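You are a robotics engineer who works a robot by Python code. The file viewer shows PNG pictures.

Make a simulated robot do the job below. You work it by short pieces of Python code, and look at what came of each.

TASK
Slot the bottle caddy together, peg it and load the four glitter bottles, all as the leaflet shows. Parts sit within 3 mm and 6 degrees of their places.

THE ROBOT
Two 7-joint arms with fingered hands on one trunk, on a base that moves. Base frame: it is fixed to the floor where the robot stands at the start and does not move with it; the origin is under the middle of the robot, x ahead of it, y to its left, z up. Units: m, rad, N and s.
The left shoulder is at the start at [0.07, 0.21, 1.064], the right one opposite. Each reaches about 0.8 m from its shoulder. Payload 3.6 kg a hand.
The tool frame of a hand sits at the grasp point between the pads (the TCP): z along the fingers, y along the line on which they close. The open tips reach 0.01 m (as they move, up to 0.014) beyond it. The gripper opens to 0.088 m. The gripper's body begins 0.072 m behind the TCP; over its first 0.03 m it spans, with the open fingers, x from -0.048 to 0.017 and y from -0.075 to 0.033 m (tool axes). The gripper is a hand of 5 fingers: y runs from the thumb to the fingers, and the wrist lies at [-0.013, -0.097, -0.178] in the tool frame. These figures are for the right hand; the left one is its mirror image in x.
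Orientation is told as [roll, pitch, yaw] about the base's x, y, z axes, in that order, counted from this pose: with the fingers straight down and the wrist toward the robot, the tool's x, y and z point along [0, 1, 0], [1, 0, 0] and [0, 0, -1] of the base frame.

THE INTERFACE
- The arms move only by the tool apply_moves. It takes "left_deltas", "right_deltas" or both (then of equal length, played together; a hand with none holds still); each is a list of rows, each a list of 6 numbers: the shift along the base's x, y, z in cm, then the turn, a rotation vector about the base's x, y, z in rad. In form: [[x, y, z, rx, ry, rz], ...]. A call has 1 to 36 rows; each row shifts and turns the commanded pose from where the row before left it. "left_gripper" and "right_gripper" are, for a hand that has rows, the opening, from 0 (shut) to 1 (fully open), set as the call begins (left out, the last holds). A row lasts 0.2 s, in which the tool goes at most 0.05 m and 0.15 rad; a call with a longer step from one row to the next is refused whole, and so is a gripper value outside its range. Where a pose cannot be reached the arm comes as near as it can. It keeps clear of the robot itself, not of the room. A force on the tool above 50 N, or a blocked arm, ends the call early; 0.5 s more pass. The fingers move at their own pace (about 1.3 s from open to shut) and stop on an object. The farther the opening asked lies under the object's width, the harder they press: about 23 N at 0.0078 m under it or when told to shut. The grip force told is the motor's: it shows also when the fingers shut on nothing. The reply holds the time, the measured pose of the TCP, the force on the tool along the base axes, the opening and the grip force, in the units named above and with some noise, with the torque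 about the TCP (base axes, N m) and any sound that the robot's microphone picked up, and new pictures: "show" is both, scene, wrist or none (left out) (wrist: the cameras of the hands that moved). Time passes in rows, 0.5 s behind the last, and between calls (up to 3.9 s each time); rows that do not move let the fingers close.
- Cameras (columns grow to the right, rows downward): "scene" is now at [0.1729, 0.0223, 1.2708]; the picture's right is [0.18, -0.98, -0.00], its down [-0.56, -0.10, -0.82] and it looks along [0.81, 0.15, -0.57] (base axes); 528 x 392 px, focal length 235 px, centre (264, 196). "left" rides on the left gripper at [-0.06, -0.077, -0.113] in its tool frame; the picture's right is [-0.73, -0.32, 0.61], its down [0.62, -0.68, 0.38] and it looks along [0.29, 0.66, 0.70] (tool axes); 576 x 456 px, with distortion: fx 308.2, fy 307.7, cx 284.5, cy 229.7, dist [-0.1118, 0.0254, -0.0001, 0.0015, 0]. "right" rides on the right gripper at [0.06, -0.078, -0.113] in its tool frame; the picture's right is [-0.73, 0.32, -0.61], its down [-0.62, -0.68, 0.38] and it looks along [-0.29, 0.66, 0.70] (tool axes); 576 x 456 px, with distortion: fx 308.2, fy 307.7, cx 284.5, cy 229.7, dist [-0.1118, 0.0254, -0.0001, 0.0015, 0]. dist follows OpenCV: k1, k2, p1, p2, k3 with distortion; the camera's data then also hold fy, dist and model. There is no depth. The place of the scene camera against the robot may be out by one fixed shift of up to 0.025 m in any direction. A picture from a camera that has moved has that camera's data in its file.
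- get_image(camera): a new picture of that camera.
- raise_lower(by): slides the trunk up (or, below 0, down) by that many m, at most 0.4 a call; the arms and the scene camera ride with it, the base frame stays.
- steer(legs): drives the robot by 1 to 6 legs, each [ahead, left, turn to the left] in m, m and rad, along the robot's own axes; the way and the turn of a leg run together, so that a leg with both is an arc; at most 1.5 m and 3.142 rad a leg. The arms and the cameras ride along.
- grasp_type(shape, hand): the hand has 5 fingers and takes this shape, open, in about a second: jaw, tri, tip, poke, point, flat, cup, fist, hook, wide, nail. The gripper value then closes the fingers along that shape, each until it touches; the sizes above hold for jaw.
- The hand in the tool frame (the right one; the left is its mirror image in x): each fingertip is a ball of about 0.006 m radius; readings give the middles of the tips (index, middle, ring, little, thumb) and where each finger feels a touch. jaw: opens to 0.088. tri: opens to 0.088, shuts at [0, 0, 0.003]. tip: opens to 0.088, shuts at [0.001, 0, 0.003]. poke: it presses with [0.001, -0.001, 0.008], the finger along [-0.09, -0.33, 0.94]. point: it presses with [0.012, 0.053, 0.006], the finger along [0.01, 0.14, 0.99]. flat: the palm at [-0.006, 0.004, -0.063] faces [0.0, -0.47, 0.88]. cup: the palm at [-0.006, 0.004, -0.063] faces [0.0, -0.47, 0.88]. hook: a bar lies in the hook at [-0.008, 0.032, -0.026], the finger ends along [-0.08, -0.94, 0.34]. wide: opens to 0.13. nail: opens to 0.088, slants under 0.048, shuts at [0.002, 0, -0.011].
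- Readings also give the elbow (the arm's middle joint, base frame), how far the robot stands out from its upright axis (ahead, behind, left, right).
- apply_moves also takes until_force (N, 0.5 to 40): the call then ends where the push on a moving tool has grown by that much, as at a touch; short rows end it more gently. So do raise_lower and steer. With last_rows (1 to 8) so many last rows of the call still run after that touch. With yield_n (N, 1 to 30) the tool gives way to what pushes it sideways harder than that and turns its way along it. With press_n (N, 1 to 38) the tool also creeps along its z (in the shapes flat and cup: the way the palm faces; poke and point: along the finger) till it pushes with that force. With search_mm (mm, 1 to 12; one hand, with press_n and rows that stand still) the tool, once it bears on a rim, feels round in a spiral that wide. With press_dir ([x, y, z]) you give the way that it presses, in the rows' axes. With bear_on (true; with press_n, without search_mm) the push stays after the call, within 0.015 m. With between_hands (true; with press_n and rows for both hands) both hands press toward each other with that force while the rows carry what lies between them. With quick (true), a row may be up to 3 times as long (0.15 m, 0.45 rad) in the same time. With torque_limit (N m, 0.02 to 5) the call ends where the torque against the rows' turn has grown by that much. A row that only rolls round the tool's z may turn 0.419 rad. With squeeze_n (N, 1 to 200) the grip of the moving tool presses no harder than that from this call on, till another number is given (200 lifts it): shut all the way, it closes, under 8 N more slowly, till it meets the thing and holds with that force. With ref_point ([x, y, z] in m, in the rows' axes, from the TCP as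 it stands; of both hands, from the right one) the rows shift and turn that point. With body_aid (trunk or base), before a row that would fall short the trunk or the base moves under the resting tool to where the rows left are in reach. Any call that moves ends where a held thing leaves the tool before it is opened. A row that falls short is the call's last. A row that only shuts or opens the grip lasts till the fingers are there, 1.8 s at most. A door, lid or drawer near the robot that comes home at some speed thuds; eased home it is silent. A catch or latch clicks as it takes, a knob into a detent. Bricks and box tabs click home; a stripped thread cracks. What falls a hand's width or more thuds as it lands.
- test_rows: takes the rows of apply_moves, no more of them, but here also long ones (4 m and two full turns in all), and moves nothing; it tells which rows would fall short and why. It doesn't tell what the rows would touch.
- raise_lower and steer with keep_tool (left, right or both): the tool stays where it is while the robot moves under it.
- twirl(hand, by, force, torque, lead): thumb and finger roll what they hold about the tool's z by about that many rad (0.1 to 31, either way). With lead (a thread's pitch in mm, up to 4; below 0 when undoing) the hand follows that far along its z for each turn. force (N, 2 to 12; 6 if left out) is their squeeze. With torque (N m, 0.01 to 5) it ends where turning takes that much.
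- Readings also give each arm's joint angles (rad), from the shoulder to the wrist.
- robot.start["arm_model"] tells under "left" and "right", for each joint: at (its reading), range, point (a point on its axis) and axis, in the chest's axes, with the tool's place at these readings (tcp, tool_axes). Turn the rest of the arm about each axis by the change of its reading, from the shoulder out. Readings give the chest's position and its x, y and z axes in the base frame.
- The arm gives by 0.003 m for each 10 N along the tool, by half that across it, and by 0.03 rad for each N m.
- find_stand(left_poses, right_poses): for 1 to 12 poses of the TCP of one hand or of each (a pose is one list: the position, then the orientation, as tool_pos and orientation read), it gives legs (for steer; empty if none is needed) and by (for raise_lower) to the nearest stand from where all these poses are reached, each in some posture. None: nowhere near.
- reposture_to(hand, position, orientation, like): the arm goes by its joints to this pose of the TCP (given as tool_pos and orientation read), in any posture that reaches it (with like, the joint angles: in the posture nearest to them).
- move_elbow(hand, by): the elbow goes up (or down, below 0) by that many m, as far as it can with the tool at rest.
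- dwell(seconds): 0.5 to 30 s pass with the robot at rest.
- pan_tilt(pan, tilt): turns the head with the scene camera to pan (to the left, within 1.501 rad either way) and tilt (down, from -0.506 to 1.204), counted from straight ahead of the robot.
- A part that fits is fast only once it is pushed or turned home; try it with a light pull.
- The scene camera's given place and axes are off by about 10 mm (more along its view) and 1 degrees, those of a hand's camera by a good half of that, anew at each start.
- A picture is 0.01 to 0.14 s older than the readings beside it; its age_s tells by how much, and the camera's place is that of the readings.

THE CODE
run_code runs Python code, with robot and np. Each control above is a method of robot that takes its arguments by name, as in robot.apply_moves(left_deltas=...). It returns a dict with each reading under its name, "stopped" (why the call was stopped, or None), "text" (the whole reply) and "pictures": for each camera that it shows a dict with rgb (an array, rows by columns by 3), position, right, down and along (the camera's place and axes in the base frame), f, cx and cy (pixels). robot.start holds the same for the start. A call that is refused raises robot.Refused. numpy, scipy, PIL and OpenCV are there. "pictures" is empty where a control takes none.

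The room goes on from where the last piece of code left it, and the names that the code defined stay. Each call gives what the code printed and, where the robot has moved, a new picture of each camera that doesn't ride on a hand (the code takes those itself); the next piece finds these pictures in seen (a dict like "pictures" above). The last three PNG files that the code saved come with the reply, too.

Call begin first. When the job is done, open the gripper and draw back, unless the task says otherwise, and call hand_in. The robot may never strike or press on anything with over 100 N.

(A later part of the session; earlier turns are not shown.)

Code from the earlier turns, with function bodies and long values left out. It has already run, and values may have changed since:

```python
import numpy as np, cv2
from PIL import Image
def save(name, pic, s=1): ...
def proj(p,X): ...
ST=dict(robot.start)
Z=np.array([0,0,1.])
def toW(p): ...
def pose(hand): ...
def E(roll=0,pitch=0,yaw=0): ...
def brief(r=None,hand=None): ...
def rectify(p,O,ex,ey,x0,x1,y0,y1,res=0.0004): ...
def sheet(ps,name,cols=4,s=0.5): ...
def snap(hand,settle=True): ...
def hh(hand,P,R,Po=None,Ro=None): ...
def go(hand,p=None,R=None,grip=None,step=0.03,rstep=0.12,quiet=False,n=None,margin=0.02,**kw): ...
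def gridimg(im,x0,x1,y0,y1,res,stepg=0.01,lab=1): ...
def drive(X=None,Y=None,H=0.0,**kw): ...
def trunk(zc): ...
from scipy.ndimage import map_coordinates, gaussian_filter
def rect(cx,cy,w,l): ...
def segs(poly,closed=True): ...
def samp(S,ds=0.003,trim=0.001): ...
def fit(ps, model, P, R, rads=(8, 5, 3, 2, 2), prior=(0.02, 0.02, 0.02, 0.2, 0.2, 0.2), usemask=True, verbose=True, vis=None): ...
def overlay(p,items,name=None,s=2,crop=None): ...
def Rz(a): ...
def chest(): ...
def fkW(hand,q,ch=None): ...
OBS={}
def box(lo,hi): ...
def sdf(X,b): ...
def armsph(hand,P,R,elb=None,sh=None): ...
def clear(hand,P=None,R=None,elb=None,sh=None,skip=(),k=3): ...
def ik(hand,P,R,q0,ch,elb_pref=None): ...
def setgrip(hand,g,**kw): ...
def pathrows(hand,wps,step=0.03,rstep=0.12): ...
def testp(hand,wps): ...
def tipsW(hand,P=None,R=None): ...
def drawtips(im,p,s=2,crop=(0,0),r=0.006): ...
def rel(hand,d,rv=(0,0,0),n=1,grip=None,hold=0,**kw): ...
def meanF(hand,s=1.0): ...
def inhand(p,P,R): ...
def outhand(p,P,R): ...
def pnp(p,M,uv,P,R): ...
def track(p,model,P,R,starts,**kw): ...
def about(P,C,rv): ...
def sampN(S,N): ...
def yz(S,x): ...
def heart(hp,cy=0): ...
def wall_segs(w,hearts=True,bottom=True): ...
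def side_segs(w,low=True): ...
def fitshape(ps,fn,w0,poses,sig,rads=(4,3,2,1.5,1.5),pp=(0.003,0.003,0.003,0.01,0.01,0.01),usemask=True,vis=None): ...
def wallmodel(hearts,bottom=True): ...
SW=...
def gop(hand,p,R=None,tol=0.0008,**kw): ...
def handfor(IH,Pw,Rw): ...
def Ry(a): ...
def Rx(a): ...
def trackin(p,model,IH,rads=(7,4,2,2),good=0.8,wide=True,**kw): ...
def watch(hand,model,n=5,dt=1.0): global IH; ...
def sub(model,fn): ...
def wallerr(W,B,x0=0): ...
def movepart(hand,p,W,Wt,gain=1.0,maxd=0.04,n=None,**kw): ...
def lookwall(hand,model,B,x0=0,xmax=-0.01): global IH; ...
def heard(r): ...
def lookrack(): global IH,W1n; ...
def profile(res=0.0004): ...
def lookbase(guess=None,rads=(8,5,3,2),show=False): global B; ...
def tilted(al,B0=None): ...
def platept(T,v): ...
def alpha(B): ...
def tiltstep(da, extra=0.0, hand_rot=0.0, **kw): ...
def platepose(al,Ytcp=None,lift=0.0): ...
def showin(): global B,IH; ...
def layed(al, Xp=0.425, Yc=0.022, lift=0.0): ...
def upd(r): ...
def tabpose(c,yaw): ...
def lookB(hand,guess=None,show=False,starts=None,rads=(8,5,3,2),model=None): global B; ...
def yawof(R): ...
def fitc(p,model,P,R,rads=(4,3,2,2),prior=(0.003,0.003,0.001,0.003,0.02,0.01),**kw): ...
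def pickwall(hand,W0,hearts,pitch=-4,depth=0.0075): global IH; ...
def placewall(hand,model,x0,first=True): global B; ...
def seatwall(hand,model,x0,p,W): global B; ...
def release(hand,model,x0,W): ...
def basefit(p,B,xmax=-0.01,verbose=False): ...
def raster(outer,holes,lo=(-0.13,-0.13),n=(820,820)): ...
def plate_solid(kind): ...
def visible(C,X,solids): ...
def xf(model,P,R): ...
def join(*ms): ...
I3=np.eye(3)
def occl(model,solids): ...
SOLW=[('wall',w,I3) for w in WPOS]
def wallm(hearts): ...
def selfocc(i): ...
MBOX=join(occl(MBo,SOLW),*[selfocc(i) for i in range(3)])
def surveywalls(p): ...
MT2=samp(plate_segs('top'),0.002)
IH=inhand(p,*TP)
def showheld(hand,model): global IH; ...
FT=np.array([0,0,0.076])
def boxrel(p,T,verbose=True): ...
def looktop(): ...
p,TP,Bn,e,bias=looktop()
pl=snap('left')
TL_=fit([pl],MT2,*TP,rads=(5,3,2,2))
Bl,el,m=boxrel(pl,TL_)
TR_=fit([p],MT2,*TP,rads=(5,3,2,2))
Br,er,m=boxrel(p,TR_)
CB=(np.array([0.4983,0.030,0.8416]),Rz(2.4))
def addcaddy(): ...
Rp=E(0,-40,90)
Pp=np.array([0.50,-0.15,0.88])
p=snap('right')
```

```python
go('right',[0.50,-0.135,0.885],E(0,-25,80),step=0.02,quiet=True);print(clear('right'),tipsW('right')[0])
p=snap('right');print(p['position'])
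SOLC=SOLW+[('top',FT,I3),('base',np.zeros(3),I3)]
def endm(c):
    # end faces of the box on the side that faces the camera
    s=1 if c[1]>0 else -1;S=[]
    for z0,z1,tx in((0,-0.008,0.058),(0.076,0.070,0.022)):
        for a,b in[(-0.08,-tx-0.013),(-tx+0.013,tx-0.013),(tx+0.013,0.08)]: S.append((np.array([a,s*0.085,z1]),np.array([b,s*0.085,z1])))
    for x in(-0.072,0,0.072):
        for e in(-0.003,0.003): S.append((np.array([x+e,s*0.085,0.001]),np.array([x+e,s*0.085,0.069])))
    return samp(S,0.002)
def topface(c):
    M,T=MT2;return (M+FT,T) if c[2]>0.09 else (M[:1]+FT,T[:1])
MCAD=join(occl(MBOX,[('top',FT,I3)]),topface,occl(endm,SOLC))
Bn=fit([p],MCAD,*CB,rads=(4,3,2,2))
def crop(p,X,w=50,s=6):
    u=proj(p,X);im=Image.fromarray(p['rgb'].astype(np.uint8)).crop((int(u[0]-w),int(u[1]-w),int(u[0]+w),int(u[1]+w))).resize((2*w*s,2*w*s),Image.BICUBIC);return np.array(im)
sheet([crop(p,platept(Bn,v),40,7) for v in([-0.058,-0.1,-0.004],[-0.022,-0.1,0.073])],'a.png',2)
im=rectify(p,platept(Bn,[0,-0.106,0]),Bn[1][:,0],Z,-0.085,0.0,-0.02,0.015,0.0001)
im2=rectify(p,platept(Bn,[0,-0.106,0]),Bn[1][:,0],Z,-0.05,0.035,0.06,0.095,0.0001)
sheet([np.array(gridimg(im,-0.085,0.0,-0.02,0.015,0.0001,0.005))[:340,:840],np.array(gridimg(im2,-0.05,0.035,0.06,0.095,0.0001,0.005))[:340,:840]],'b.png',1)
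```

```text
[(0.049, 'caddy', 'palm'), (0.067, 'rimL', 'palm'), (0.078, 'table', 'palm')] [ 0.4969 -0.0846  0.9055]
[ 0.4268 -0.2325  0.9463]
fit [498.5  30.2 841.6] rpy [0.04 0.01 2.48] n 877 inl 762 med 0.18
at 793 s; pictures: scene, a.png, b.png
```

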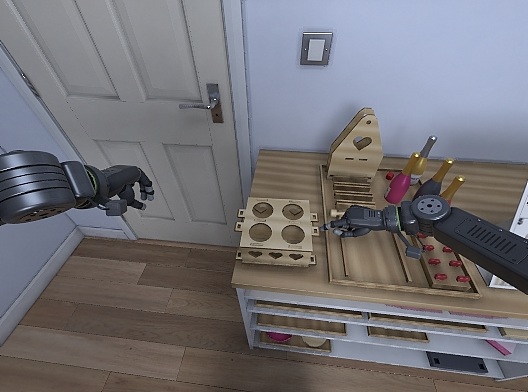

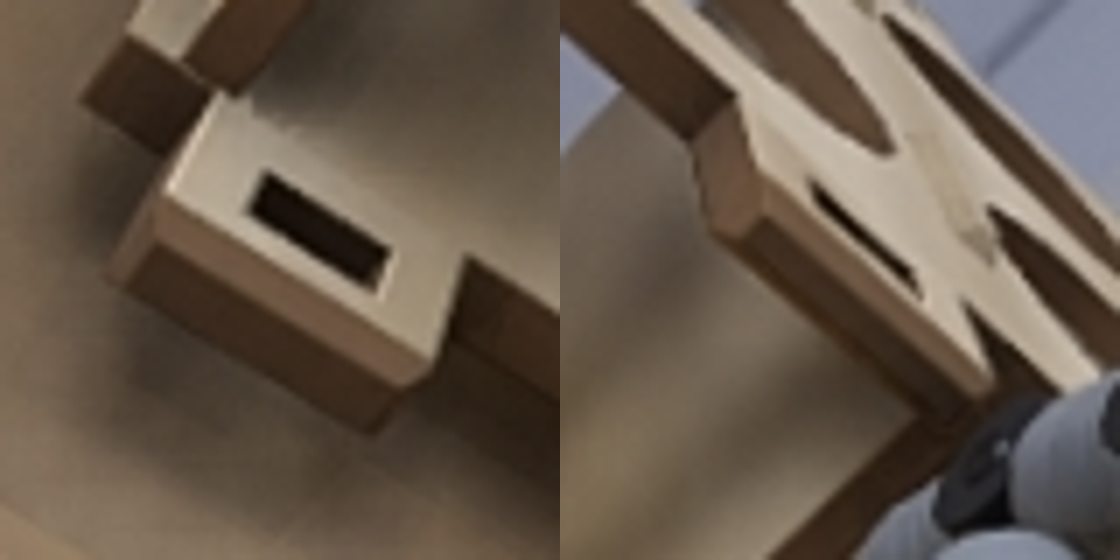

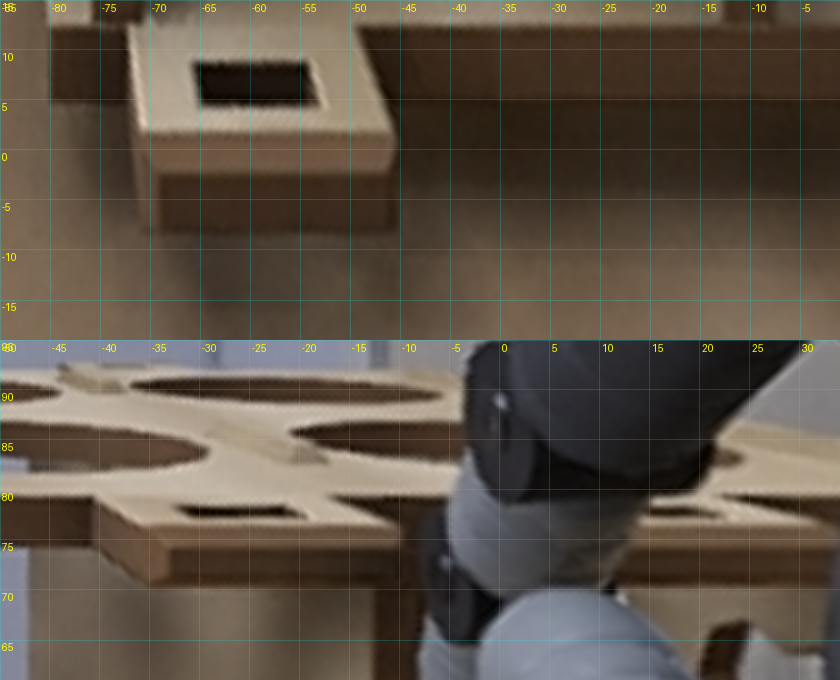

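```python
go('right',[0.46,-0.17,1.0],E(0,-20,60),quiet=True)
go('right',[0.38,-0.33,1.12],E(0,-15,10),quiet=True)
go('left',[0.45,0.22,1.10],E(0,-10,0),quiet=True)
trunk(1.29)
drive(0.07,-0.40);brief();print(clear('left'),clear('right'))
def sidemodel(c):
    s=1 if c[0]>0 else -1
    S=[q for q in side_segs(SW)]
    S=[]
    W_,zs,y1,z1,y2,Ht,zu,zl,zh,rh=SW[:10]
    for sg in(-1,1):
        S+=segs([[sg*W_,0],[sg*W_,zs],[sg*y1,z1],[sg*y2,Ht]],False)
        S+=segs(rect(sg*0.022,zu,0.0265,0.0064))+segs(rect(sg*0.058,zl,0.0265,0.0084))
    S+=segs([[-y2,Ht],[y2,Ht]],False)+segs([[-W_,0],[W_,0]],False)
    an=(np.arange(12)+0.5)*np.pi/6;S+=segs(np.c_[rh*np.cos(an),zh+rh*np.sin(an)])+segs(heart(SW[10:]))
    return samp(yz(S,0.003*s),0.002,0.0006)
setgrip('left',0.2)
go('left',[0.64,-0.15,1.04],E(0,-5,0),quiet=True)
p=snap('left');S1=fit([p],sidemodel,[0.7845,-0.2075,0.8245],Rz(0.45),rads=(5,3,2,2));l7=p
gridimg(rectify(p,platept(S1,[-0.003,0,0]),-S1[1][:,1],S1[1][:,2],-0.09,0.09,-0.01,0.11,0.00017),-0.09,0.09,-0.01,0.11,0.00017).save('a.png')
```

```text
chest z 1.294 None
base [ 0.0705 -0.3951 -0.0102] None
left p [ 0.5511 -0.1831  1.1731] rpy [ 0.3 -9.8 -1.2] F [-0.9  0.1  0. ] T [-0.05  0.    0.02] gap 0.0069 gf 0.0
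right p [ 0.4702 -0.7314  1.1941] rpy [ -0.2 -14.8   8.9] F [-0.3 -0.8  0.7] T [-0.02 -0.02  0.  ] gap 0.0 gf 0.0
[(0.247, 's1t', 'palm'), (0.273, 'pinkn', 'palm'), (0.28, 's1m', 'palm')] [(0.167, 'leaflet', 'palm'), (0.264, 'leafstand', 'palm'), (0.389, 'redn', 'palm')]
fit [ 785.5 -207.9  825.7] rpy [-0.06 -0.49  0.49] n 412 inl 341 med 0.16
at 807 s; pictures: scene, a.png
```

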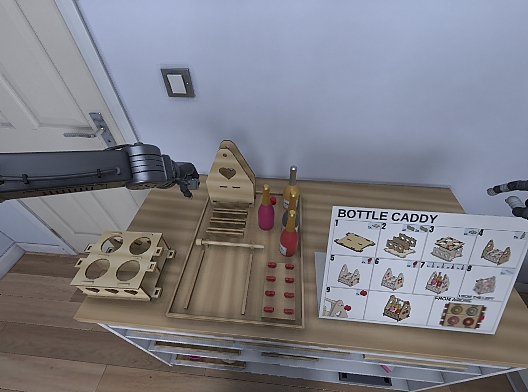

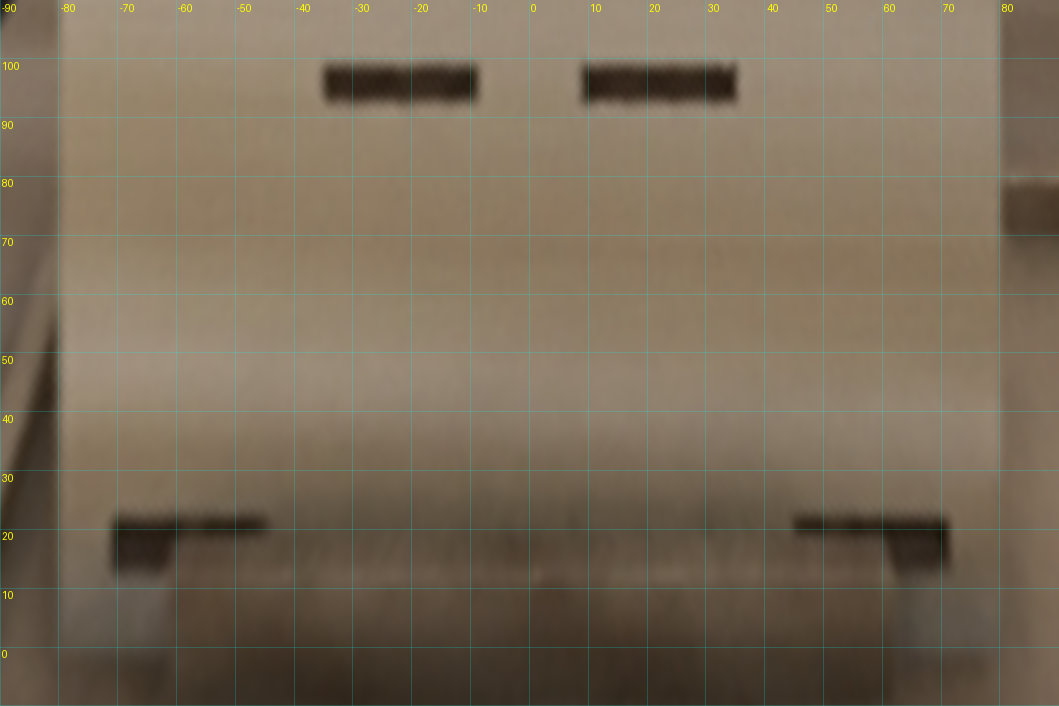

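```python
def sidevis(zmin): 
    def m(c):
        M,T=sidemodel(c);k=M[:,2]>zmin;return M[k],T[k]
    return m
def pickside(hand,S0,pitch=-5,zt=0.2438):
    global IH
    m0=sidevis(0.03)
    Rg=Rz(yawof(S0[1]))@E(0,pitch,0);Pg=platept(S0,[0,0,zt])
    go(hand,Pg+[-0.07,0,0.06],Rg,quiet=True)
    go(hand,Pg+[0,0,0.05],Rg,quiet=True);print(clear(hand,k=2),ST[hand+'_joint angles'])
    s=gop(hand,Pg+[0,0,0.025],Rg,step=0.015)
    S=fit([s],m0,*S0,rads=(5,3,2,2))
    r=rel(hand,platept(S,[0,0,zt])-s['tP'],n=8,until_force=2.5)
    p=snap(hand);S=fit([p],m0,*S,rads=(5,3,2,2))
    print('   tips',((tipsW(hand,p['tP'],p['tR'])[[0,1,4]]-S[0])@S[1]*1000).round(1).tolist())
    drawtips(overlay(p,[(m0,*S)]),p).save('a.png')
    return p,S
setgrip('left',0.18)
p,S=pickside('left',(np.array([0.785,-0.2077,0.8252]),Rz(0.45)))
```

```text
[(0.062, 's1t', 'palm'), (0.071, 's2t', 'palm')] [1.751, 0.55, -1.909, 1.199, 1.257, -0.845, 0.869]
gop err [ 1.  -0.2  0.2] [-0.3 -0.2 -0.1]
fit [ 785.2 -207.4  825.4] rpy [ 0.   -0.07  0.56] n 360 inl 359 med 0.07
fit [ 784.8 -207.5  824.2] rpy [-0.04  0.03  0.53] n 344 inl 340 med 0.06
   tips [[14.3, -8.2, 242.8], [14.4, 7.6, 242.8], [-14.0, 0.4, 240.3]]
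at 817 s; pictures: scene, a.png
```

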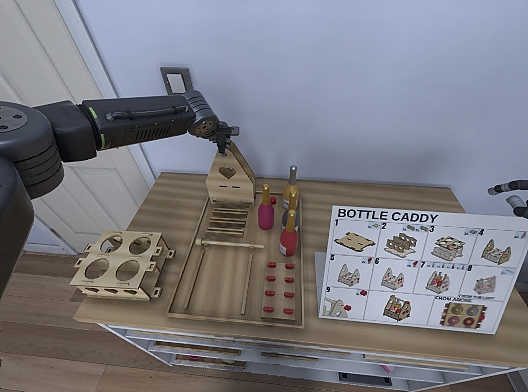

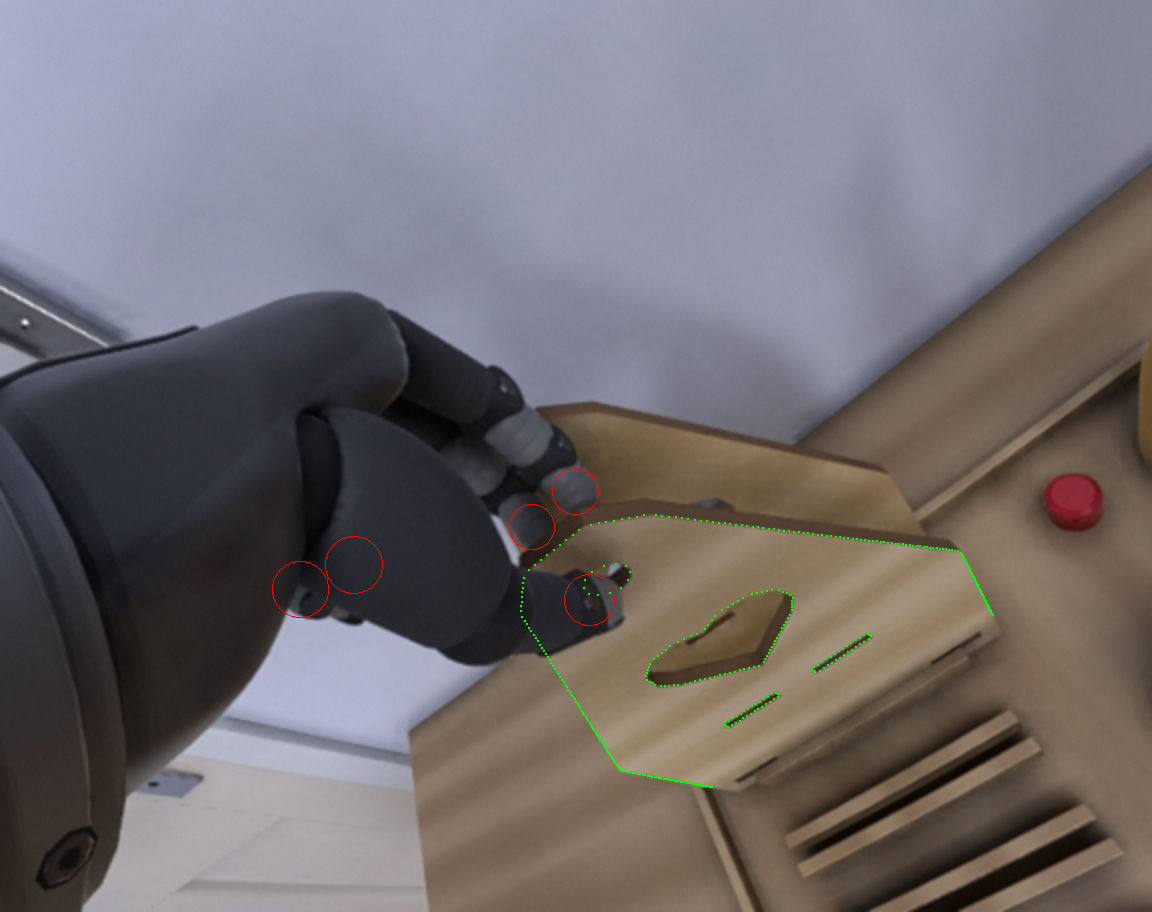

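```python
def gripside(hand,S):
    global IH
    rel(hand,[0,0,-0.002],hold=1)
    setgrip(hand,0.0,squeeze_n=6);upd(robot.dwell(seconds=0.5));setgrip(hand,0.0,squeeze_n=15)
    p=snap(hand);S=fit([p],sidevis(0.03),*S,rads=(6,3,2,2));IH=inhand(p,*S)
    print('   tips',((tipsW(hand,p['tP'],p['tR'])[[0,1,4]]-S[0])@S[1]*1000).round(1).tolist())
    r=rel(hand,[0,0,0.008],n=3,until_force=6);p,S=showheld(hand,sidevis(0.03))
    if r['stopped']:return p,S
    r=rel(hand,[0,0,0.027],n=5,until_force=5);p,S=showheld(hand,sidemodel)
    drawtips(overlay(p,[(sidemodel,*S)]),p).save('a.png')
    return p,S
p,S=gripside('left',S)
```

```text
fit [ 784.8 -207.   824.9] rpy [-0.09 -0.08  0.54] n 345 inl 339 med 0.06
   tips [[7.3, -7.3, 239.0], [7.1, 7.8, 239.1], [-5.4, 0.8, 238.7]]
in-hand [ 785.1 -210.   833.1] rpy [-0.45 -0.14  0.73] score 304/344
   tips [[7.3, -7.3, 238.9], [7.2, 7.8, 239.1], [-5.4, 0.9, 238.7]] F [-0.1  0.4 -0.9] [1, 1, 0, 0, 1] t 822.6
in-hand [ 784.3 -210.4  860.5] rpy [-0.58 -0.02  0.58] score 454/518
   tips [[7.2, -7.3, 239.0], [7.1, 7.8, 239.2], [-5.5, 0.9, 238.8]] F [ 0.3 -0.2 -1. ] [1, 1, 0, 0, 1] t 824.6
at 825 s; pictures: scene, a.png
```

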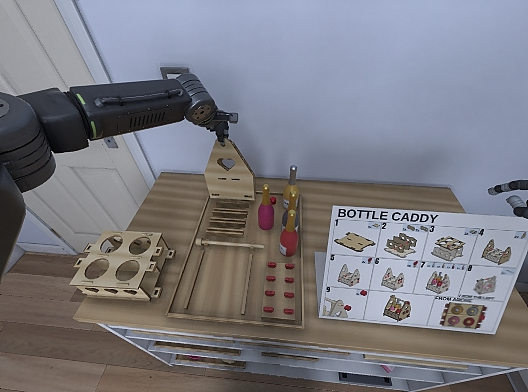

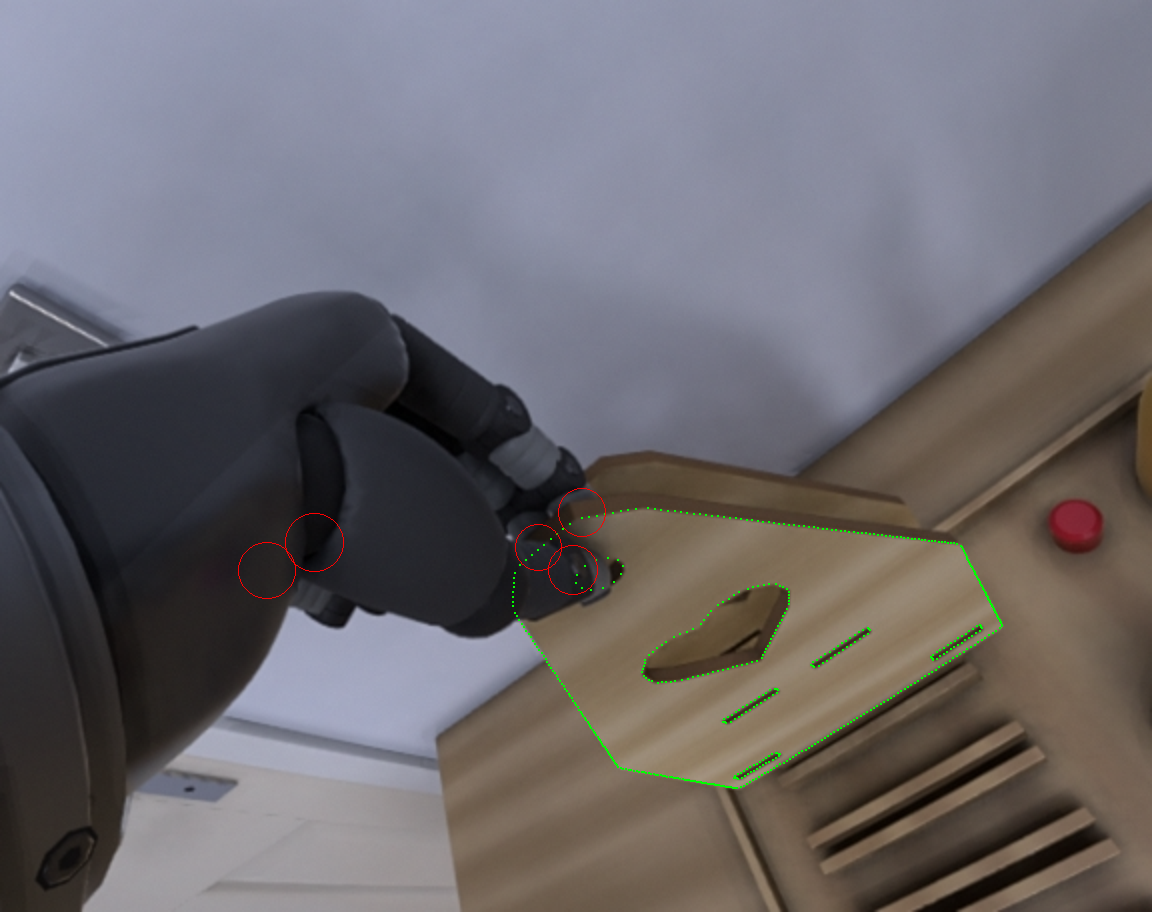

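```python
for k in('s1','s1m','s1t'): OBS.pop(k)
go('right',[0.45,-0.85,1.19],E(0,-15,5),quiet=True)
go('left',*handfor(IH,[0.76,-0.205,0.89],Rz(0.5)),step=0.012,quiet=True)
go('left',*handfor(IH,[0.54,-0.19,0.89],Rz(0.5)),step=0.02,quiet=True)
go('left',*handfor(IH,[0.51,-0.17,0.89],Rz(-87.6)),step=0.02,rstep=0.08,quiet=True)
p,S=showheld('left',sidemodel)
drive(-0.02,-0.08,keep_tool='left');brief();print(hh('left',*pose('left')),ST['left_joint angles'])
p,S=showheld('left',sidemodel)
```

```text
in-hand [ 510.6 -178.   888.6] rpy [  0.31  -1.99 -83.22] score 351/525
   tips [[6.8, -8.9, 239.2], [6.4, 6.1, 239.8], [-6.2, -0.9, 239.4]] F [ 0.2 -0.2 -1.2] [1, 1, 0, 0, 1] t 835.5
base [-0.0167 -0.0801 -0.0022] None
left p [ 0.5095 -0.1638  1.1299] rpy [  0.2  -5.3 -87.6] F [ 0.2 -0.2 -0.6] T [0.02 0.01 0.02] gap 0.0002 gf 15.2
right p [ 0.3599 -0.5292  1.1885] rpy [  0.1 -15.1   5.5] F [-0.1  0.2  0. ] T [ 0.02 -0.    0.02] gap 0.0 gf 0.0
0.3157935211181754 [1.77, 0.278, -1.854, 1.382, 2.258, -0.756, -0.702]
in-hand [ 510.1 -171.2  888.6] rpy [  0.09  -1.74 -83.09] score 391/514
   tips [[7.2, -7.2, 239.4], [6.4, 6.5, 238.8], [-6.3, 1.0, 238.8]] F [-0.7  0.3 -1.2] [1, 1, 0, 0, 1] t 843.4
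at 843 s; pictures: scene
```

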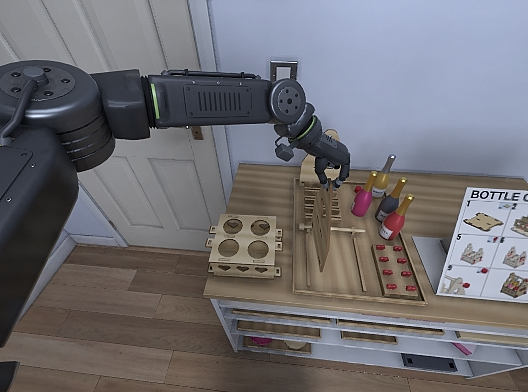

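```python
r=upd(robot.raise_lower(by=1.22-ST['chest position'][2],keep_tool='both'));print(r['stopped'])
def sidetarget(sg,out,up=0.0,Bx=None):
    Bx=Bx or CB
    return platept(Bx,[0,sg*(0.088+out),-0.0224+up]),Bx[1]@Rz(sg*90)
p,S=showheld('left',sidemodel)
go('left',*handfor(IH,*sidetarget(-1,0.036,0.06)),step=0.015,quiet=True)
go('right',[0.42,-0.32,1.05],E(0,-20,50),quiet=True);print(clear('right',k=2))
Rp=E(0,-30,85)
go('right',[0.49,-0.22,0.94],Rp,quiet=True);print(clear('right',k=2),hh('right',*pose('right')))
p,S=showheld('left',sidemodel)
pr=snap('right',False);Sr=fit([pr],sidemodel,*S,rads=(8,5,3,2,2))
def side2(w):
    W_,zs,y1,z1,y2,Ht,zu,zl,zh,rh=SW[:10];S=[]
    for sg in(-1,1):
        S+=segs([[sg*W_,w[0]],[sg*W_,zs],[sg*y1,z1],[sg*y2,Ht]],False)
        S+=segs(rect(sg*0.022,zu,w[3],w[4]))+segs(rect(sg*0.058,w[1],w[3],w[2]))
    S+=segs([[-W_,w[0]],[W_,w[0]]],False)+segs(heart(SW[10:]))
    return yz(S,0.003)
w,o=fitshape([pr],side2,[0,0.019,0.0084,0.0265,0.0064],[Sr],[0.002]*5,rads=(3,2,2,1.5))
overlay(pr,[(sidemodel,*Sr)],'a.png')
```

```text
None
in-hand [ 510.3 -173.1  889.7] rpy [  0.21  -1.95 -83.5 ] score 362/476
   tips [[7.2, -7.3, 239.4], [6.4, 6.4, 238.8], [-6.3, 0.8, 238.9]] F [-0.2 -0.  -0.8] [1, 1, 0, 0, 1] t 845.6
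[(0.177, 'leaflet', 'palm'), (0.183, 'redn', 'palm')]
[(0.068, 'leaflet', 'wrist'), (0.07, 'redn', 'wrist')] 0.11026429028059828
in-hand [504.9 -95.2 878.5] rpy [ -0.01  -0.48 -87.41] score 315/439
   tips [[7.3, -7.2, 239.2], [6.5, 6.5, 238.6], [-4.9, 0.2, 237.6]] F [-0.   0.4 -0.9] [1, 1, 0, 0, 1] t 851.9
fit [505.8 -94.8 878.2] rpy [  0.02  -0.53 -87.04] n 175 inl 133 med 0.19
shape [ 0.2 18.6  9.9 26.6  6.6] med 0.1
   [505.8 -94.9 878.1] [  0.01  -0.55 -87.01]
at 852 s; pictures: scene, a.png
```

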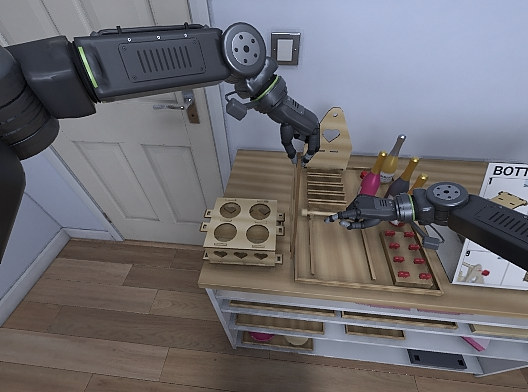

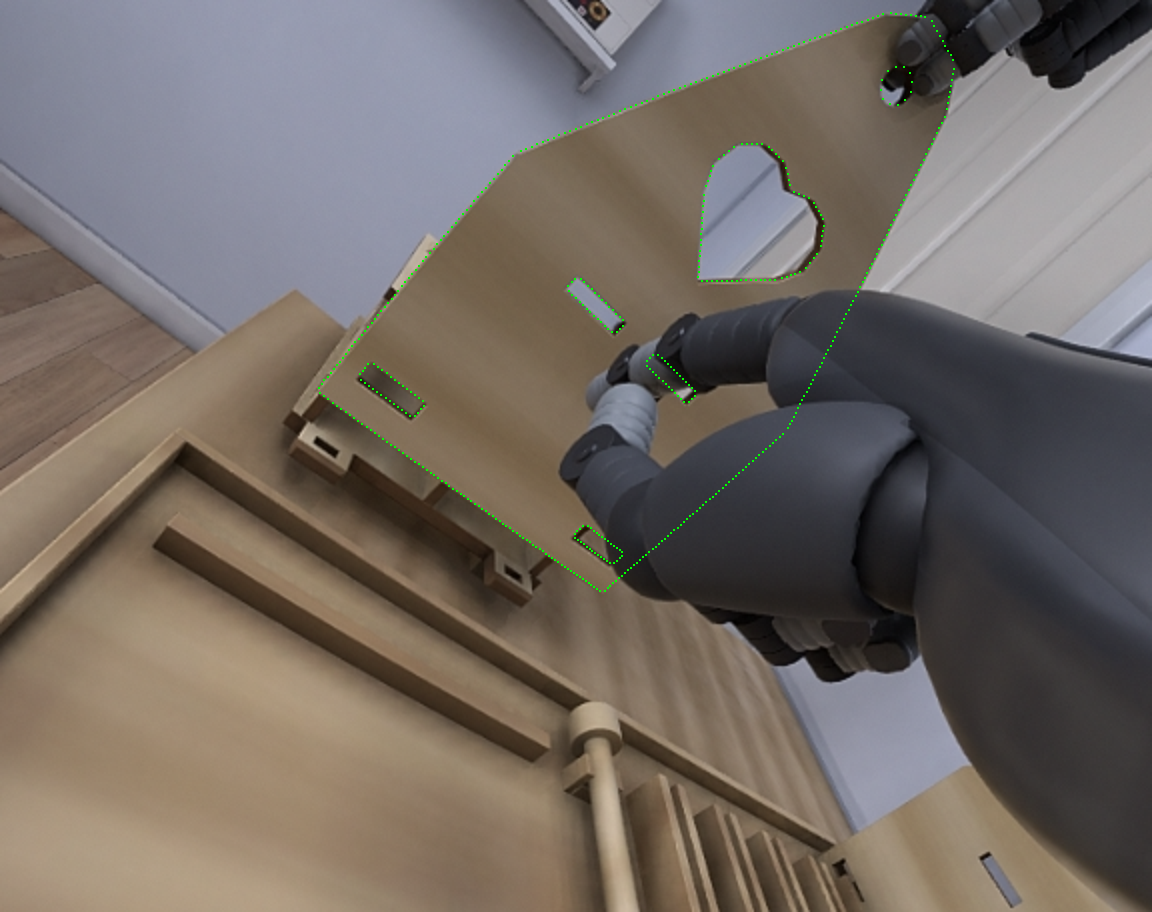

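```python
def lum(p):
    if 'lum' not in p:
        a=p['rgb'].astype(float); g=gaussian_filter(a.mean(2),1.0); p['lum']=np.log(gaussian_filter(a.mean(2),0.6)+8)
        rb=gaussian_filter(a[...,0]-a[...,2],1.0)/(g+10)
        m=cv2.morphologyEx(((rb<0.06)&(g<92)).astype(np.uint8),cv2.MORPH_OPEN,np.ones((5,5)))
        m=cv2.dilate(m,np.ones((9,9)))
        if 'tips' in p:
            for t in p['tP']+p['tips']@p['tR'].T:
                for k in(0,0.008,0.016,0.024):
                    q=t-k*p['tR'][:,2];u=proj(p,q);cv2.circle(m,(int(u[0]),int(u[1])),int(0.0095/np.linalg.norm(q-p['position'])*308),1,-1)
        p['hm']=m
    return p['lum']
for k in('lum','hm'):pr.pop(k)
w,o=fitshape([pr],side2,[0,0.0186,0.0095,0.0265,0.0064],[Sr],[0.002]*5,rads=(3,2,2,1.5))
def sidemodel(c):
    s=1 if c[0]>0 else -1;S=[]
    W_,zs,y1,z1,y2,Ht,zu,zl,zh,rh=SW[:10]
    for sg in(-1,1):
        S+=segs([[sg*W_,w_[0]],[sg*W_,zs],[sg*y1,z1],[sg*y2,Ht]],False)
        S+=segs(rect(sg*0.022,zu,w_[3],w_[4]))+segs(rect(sg*0.058,w_[1],w_[3],w_[2]))
    S+=segs([[-y2,Ht],[y2,Ht]],False)+segs([[-W_,w_[0]],[W_,w_[0]]],False)
    an=(np.arange(12)+0.5)*np.pi/6;S+=segs(np.c_[rh*np.cos(an),zh+rh*np.sin(an)])+segs(heart(SW[10:]))
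    return samp(yz(S,0.003*s),0.002,0.0006)
w_=w.copy()
def relpose(A,Bx): return (A[0]-Bx[0])@Bx[1],Bx[1].T@A[1]
def sideerr(S,Bx,sg):
    o=[]
    for x,zs,zb in((-0.058,w_[1],-0.004),(0.058,w_[1],-0.004),(0,0.096,0.073)):
        v=(platept(S,[0,-sg*x,zs])-Bx[0])@Bx[1];o.append([v[0]-x,sg*v[1]-0.088,v[2]-zb])
    return np.array(o)*1000
EXTRA=[]
def lookside(hold,sg,push=None,show=False):
    global IH,CB
    res=[];p=snap(hold);S0=outhand(p,*IH)
    Bi=relpose(CB,S0);boxs=[(k,Bi[0]+Bi[1]@P,Bi[1]@R) for k,P,R in SOLC]
    S=trackin(p,occl(sidemodel,boxs),IH);IH=inhand(p,*S);out=(p,S)
    for q in[p]+([snap(push,False)] if push else []):
        Sq=S if q is p else fit([q],sidemodel,*S,rads=(6,4,2,2),verbose=False)
        m=occl(MCAD,[('side',*relpose(Sq,CB))]+EXTRA)
        Bq=fit([q],m,*CB,rads=(4,3,2,2),prior=(0.001,0.001,0.0007,0.002,0.002,0.004),verbose=False)
        e=sideerr(Sq,Bq,sg);res.append((e,Bq));print('  ',q['hand'],'box',(Bq[0]*1000).round(1),round(yawof(Bq[1]),2),'err[x,out,z] front,back,upper',e.round(1).tolist())
        if show: overlay(q,[(m,*Bq),(sidemodel,*Sq)],('a.png' if q is p else 'b.png'),1.7)
    print('   F hold',toW(ST[hold+'_mean force']).round(1),'tips',((tipsW(hold,p['tP'],p['tR'])[[0,1,4]]-S[0])@S[1]*1000).round(0).tolist())
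    return p,S,res
for out,up in((0.032,0.035),(0.032,0.015),(0.030,0.004)):
    p,S,res=lookside('left',-1)
    r=movepart('left',p,S,sidetarget(-1,out,up,res[0][1]),until_force=2)
go('right',[0.495,-0.20,0.885],Rp,step=0.015,quiet=True);print(clear('right',k=2))
p,S,res=lookside('left',-1,'right',True)
```

```text
shape [-0.9 17.7 10.  26.7  5.9] med 0.16
   [506.1 -92.4 878. ] [ -0.     0.1  -87.14]
in-hand [504.9 -94.9 878.7] rpy [ -0.01  -0.45 -87.41] score 313/428
   left box [498.4  29.5 842. ] 2.19 err[x,out,z] front,back,upper [[1.7, 36.8, 58.4], [1.7, 36.0, 58.4], [1.6, 35.8, 59.7]]
   F hold [-0.   0.3 -1.2] tips [[8.0, -7.0, 239.0], [7.0, 6.0, 239.0], [-5.0, 0.0, 238.0]]
in-hand [500.5 -90.7 853.3] rpy [ -0.25  -0.07 -87.43] score 310/405
   left box [497.1  29.8 841.9] 2.2 err[x,out,z] front,back,upper [[-1.2, 32.9, 33.3], [-1.2, 32.1, 32.9], [-0.8, 32.4, 34.4]]
   F hold [ 0.1  0.4 -1.3] tips [[7.0, -7.0, 239.0], [7.0, 6.0, 239.0], [-5.0, 0.0, 238.0]]
in-hand [501.9 -89.6 834.8] rpy [ -0.15  -0.09 -87.84] score 256/382
   left box [497.9  29.6 841.9] 2.23 err[x,out,z] front,back,upper [[-0.7, 31.3, 14.7], [-0.7, 31.4, 14.5], [-0.5, 31.2, 15.9]]
   F hold [ 0.1 -0.3 -1.2] tips [[8.0, -7.0, 239.0], [7.0, 6.0, 239.0], [-5.0, 0.0, 238.0]]
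[(0.065, 'red', 'wrist'), (0.065, 'redn', 'wrist')]
in-hand [502.5 -87.8 823.8] rpy [  0.16  -0.   -87.9 ] score 279/386
   left box [497.6  30.2 842. ] 2.22 err[x,out,z] front,back,upper [[0.4, 30.0, 3.3], [0.4, 30.3, 3.7], [0.1, 30.2, 4.8]]
   right box [500.8  30.1 841.4] 2.13 err[x,out,z] front,back,upper [[-1.2, 27.2, 3.7], [-1.2, 29.1, 4.1], [-1.5, 28.5, 5.2]]
   F hold [ 0.3 -0.3 -1. ] tips [[7.0, -7.0, 239.0], [7.0, 6.0, 239.0], [-5.0, 0.0, 238.0]]
at 859 s; pictures: scene, a.png, b.png
```

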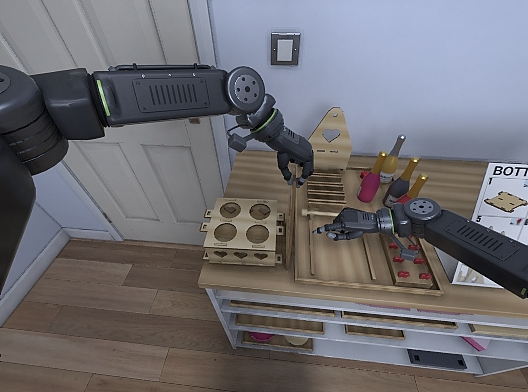

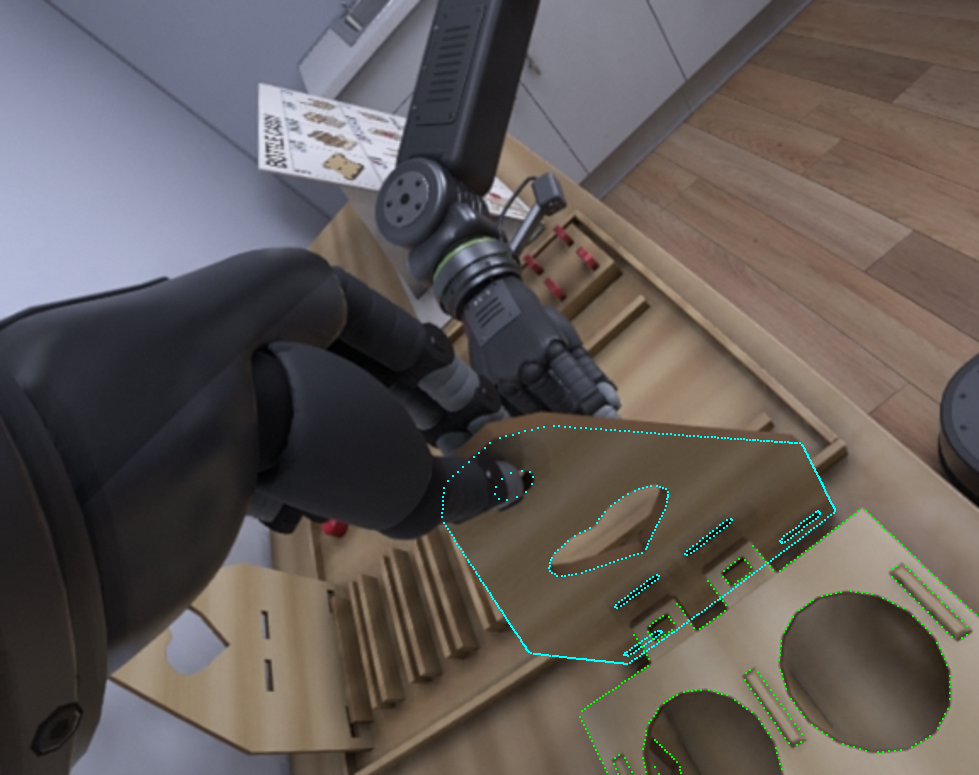

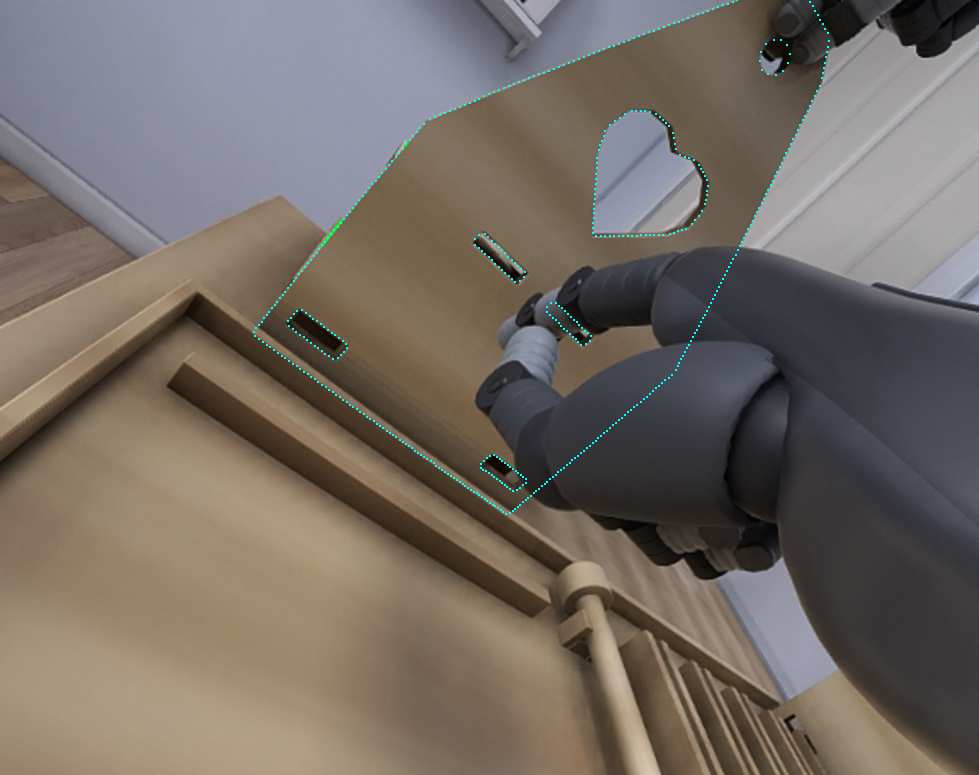

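```python
w_=np.array([0,0.0188,0.0095,0.0265,0.0065])
p,S,res=lookside('left',-1)
r=movepart('left',p,S,sidetarget(-1,0.025,0.0015,res[0][1]))
p,S,res=lookside('left',-1)
r=movepart('left',p,S,sidetarget(-1,0.024,0.0012,res[0][1]))
p,S,res=lookside('left',-1)
for i in range(3):
    rel('left',[0,0,-0.0007]);F=meanF('left',1.5);print(F)
    p,S,res=lookside('left',-1)
    if F[2]>-0.7:break
```

```text
in-hand [502.4 -87.6 823.8] rpy [  0.14   0.12 -87.93] score 291/391
   left box [497.6  30.2 842.1] 2.22 err[x,out,z] front,back,upper [[0.2, 29.8, 4.3], [0.2, 30.1, 4.6], [0.0, 30.1, 4.7]]
   F hold [ 0.3 -0.2 -0.8] tips [[7.0, -7.0, 240.0], [6.0, 6.0, 239.0], [-5.0, 0.0, 238.0]]
in-hand [503.2 -80.3 819.8] rpy [  0.03   0.61 -87.95] score 220/325
   left box [498.5  29.7 841.3] 2.24 err[x,out,z] front,back,upper [[0.4, 22.1, 1.3], [0.4, 22.5, 1.5], [0.3, 23.1, 1.6]]
   F hold [ 0.1 -0.  -1.1] tips [[7.0, -7.0, 240.0], [6.0, 6.0, 239.0], [-6.0, -0.0, 240.0]]
in-hand [503.3 -83.8 819.6] rpy [ -0.    -0.11 -87.48] score 246/347
   left box [498.3  29.3 841.1] 2.29 err[x,out,z] front,back,upper [[0.5, 25.4, 1.3], [0.5, 25.0, 1.4], [0.4, 25.0, 1.5]]
   F hold [ 0.3 -0.2 -1.4] tips [[7.0, -7.0, 240.0], [6.0, 6.0, 239.0], [-6.0, 0.0, 240.0]]
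[-0.1216  0.1204 -1.19  ]
in-hand [503.3 -83.8 819.6] rpy [ -0.    -0.11 -87.49] score 249/355
   left box [498.4  29.3 841.1] 2.28 err[x,out,z] front,back,upper [[0.5, 25.4, 1.3], [0.5, 24.9, 1.4], [0.4, 25.0, 1.5]]
   F hold [ 0.5  0.  -1.1] tips [[7.0, -7.0, 240.0], [6.0, 6.0, 239.0], [-6.0, 0.0, 240.0]]
[-0.1662 -0.2128 -0.81  ]
in-hand [502.6 -83.5 819.5] rpy [  0.05  -0.06 -87.51] score 252/359
   left box [497.9  30.  841.9] 2.27 err[x,out,z] front,back,upper [[0.2, 25.8, 0.3], [0.2, 25.4, 0.4], [0.1, 25.5, 0.6]]
   F hold [ 0.2  0.2 -0.7] tips [[7.0, -7.0, 240.0], [6.0, 6.0, 239.0], [-6.0, -0.0, 240.0]]
[ 0.0749  0.1446 -1.02  ]
in-hand [502.6 -83.6 819.5] rpy [  0.05  -0.07 -87.5 ] score 253/356
   left box [497.9  30.  841.9] 2.27 err[x,out,z] front,back,upper [[0.2, 25.8, 0.3], [0.2, 25.4, 0.4], [0.1, 25.5, 0.6]]
   F hold [-0.1  0.2 -1.2] tips [[7.0, -7.0, 240.0], [6.0, 6.0, 239.0], [-6.0, 0.0, 240.0]]
at 869 s; pictures: scene
```

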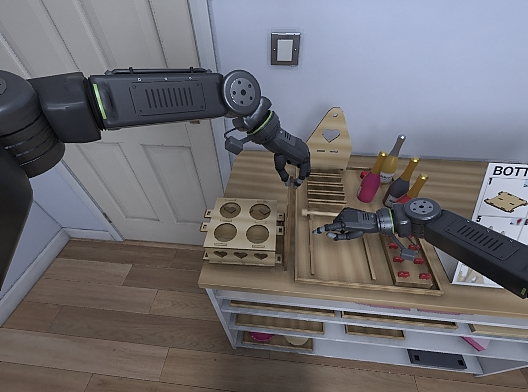

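```python
inw=CB[1][:,1]
r=rel('left',inw*0.009+[0,0,-0.0003],n=6,until_force=2)
p,S,res=lookside('left',-1,'right',True)
```

```text
in-hand [501.6 -80.4 819.6] rpy [ -0.03  -1.71 -87.6 ] score 167/247
   left box [497.4  30.5 841.7] 2.32 err[x,out,z] front,back,upper [[-0.3, 22.4, 0.7], [-0.3, 22.3, 0.7], [-0.2, 20.1, 0.9]]
Traceback (most recent call last):
  File "code105", line 41, in lookside
    Bq=fit([q],m,*CB,rads=(4,3,2,2),prior=(0.001,0.001,0.0007,0.002,0.002,0.004),verbose=False)
  File "code28", line 60, in fit
    X=P+x[:3]+M@Rr.T; e,n,ok=findedges(p,X,Tn@Rr.T,rad,usemask)
                             ~~~~~~~~~^^^^^^^^^^^^^^^^^^^^^^^^^
  File "code28", line 38, in findedges
    uv=proj(p,X);t=proj(p,X+Tn*0.0005)-uv; t/=np.linalg.norm(t,axis=1)[:,None]+1e-9; n=np.c_[-t[:,1],t[:,0]]
  File "code2", line 21, in proj
    uv=uv.reshape(-1,2)
       ^^^^^^^^^^
AttributeError: 'NoneType' object has no attribute 'reshape'
at 871 s; pictures: scene, a.png
```

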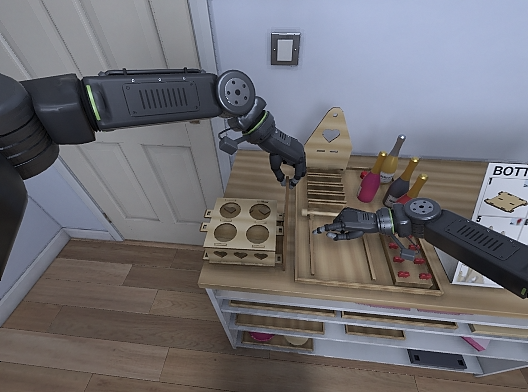

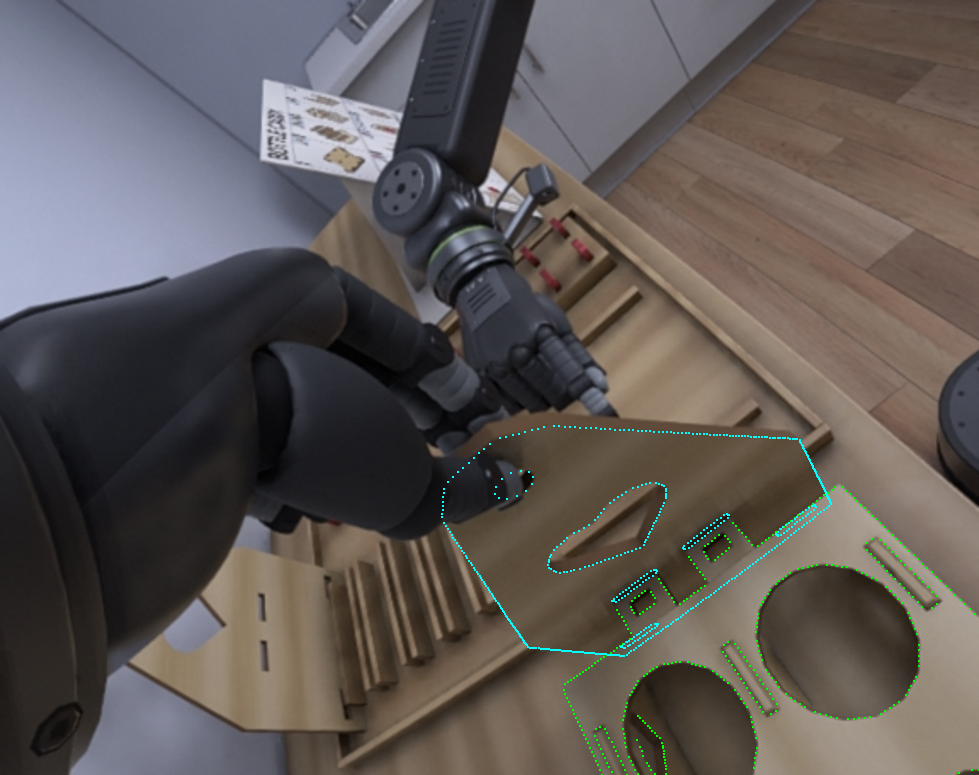

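```python
def lookside(hold,sg,show=False):
    global IH
    p=snap(hold);S0=outhand(p,*IH)
    Bi=relpose(CB,S0);boxs=[(k,Bi[0]+Bi[1]@P,Bi[1]@R) for k,P,R in SOLC]
    sm=occl(sidemodel,boxs)
    S=trackin(p,sm,IH,good=0.65);IH=inhand(p,*S)
    m=occl(MCAD,[('side',*relpose(S,CB))]+EXTRA)
    Bq=fit([p],m,*CB,rads=(5,3,2,2),prior=(0.002,0.002,0.001,0.002,0.002,0.01),verbose=False)
    e=sideerr(S,Bq,sg);print('   box',(Bq[0]*1000).round(1),round(yawof(Bq[1]),2),'err[x,out,z] front,back,upper',e.round(1).tolist())
    if show: overlay(p,[(m,*Bq),(sm,*S)],'a.png',1.7)
    print('   F L',toW(ST['left_mean force']).round(1),'R',toW(ST['right_mean force']).round(1),'tips',((tipsW(hold,p['tP'],p['tR'])[[0,1,4]]-S[0])@S[1]*1000).round(0).tolist())
    return p,S,[(e,Bq)]
def tipto(hand,X,R=None,k=0,**kw):
    R=pose(hand)[1] if R is None else R
    return go(hand,np.array(X)-R@np.array(ST[hand+'_fingertips'][k]),R,**kw)
Rp=CB[1]@E(0,-30,85)
X=platept(CB,[0,-0.088-0.0225-0.003-0.006-0.008,0.028])
tipto('right',X+[0,-0.02,0],Rp,step=0.012,quiet=True);print(clear('right',k=3))
tipto('right',X,Rp,step=0.008,quiet=True)
r=rel('right',inw*0.011,n=8,until_force=2.0);brief(r,'right')
p,S,res=lookside('left',-1)
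print((tipsW('right')[0]-CB[0])@CB[1])
save('b.png',snap('right',False),1.7)
```

```text
[(0.037, 'table', 'palm'), (0.04, 'red', 'wrist'), (0.054, 'rimF', 'cam')]
right p [ 0.5136 -0.1344  0.8434] rpy [ -0.2 -30.2  88. ] F [-0.8  0.5  0.2] T [ 0.01  0.01 -0.02] gap 0.0 gf 0.2
left_touch [[-0.0085, 0.0047, 0.0034], [0.0047, 0.0032, 0.0031], None, None, [-0.0007, -0.0031, 0.0032]]
in-hand [501.5 -79.4 819.6] rpy [ -0.03  -1.64 -87.45] score 160/243
   box [497.4  30.7 841.8] 2.38 err[x,out,z] front,back,upper [[-0.5, 21.8, 0.6], [-0.5, 21.5, 0.5], [-0.4, 19.5, 0.7]]
   F L [ 0.  -0.4 -1.7] R [ 0. -0. -0.] tips [[8.0, -7.0, 239.0], [7.0, 7.0, 238.0], [-5.0, 0.0, 240.0]]
[-0.0002 -0.1171  0.0278]
at 877 s; pictures: scene, b.png
```

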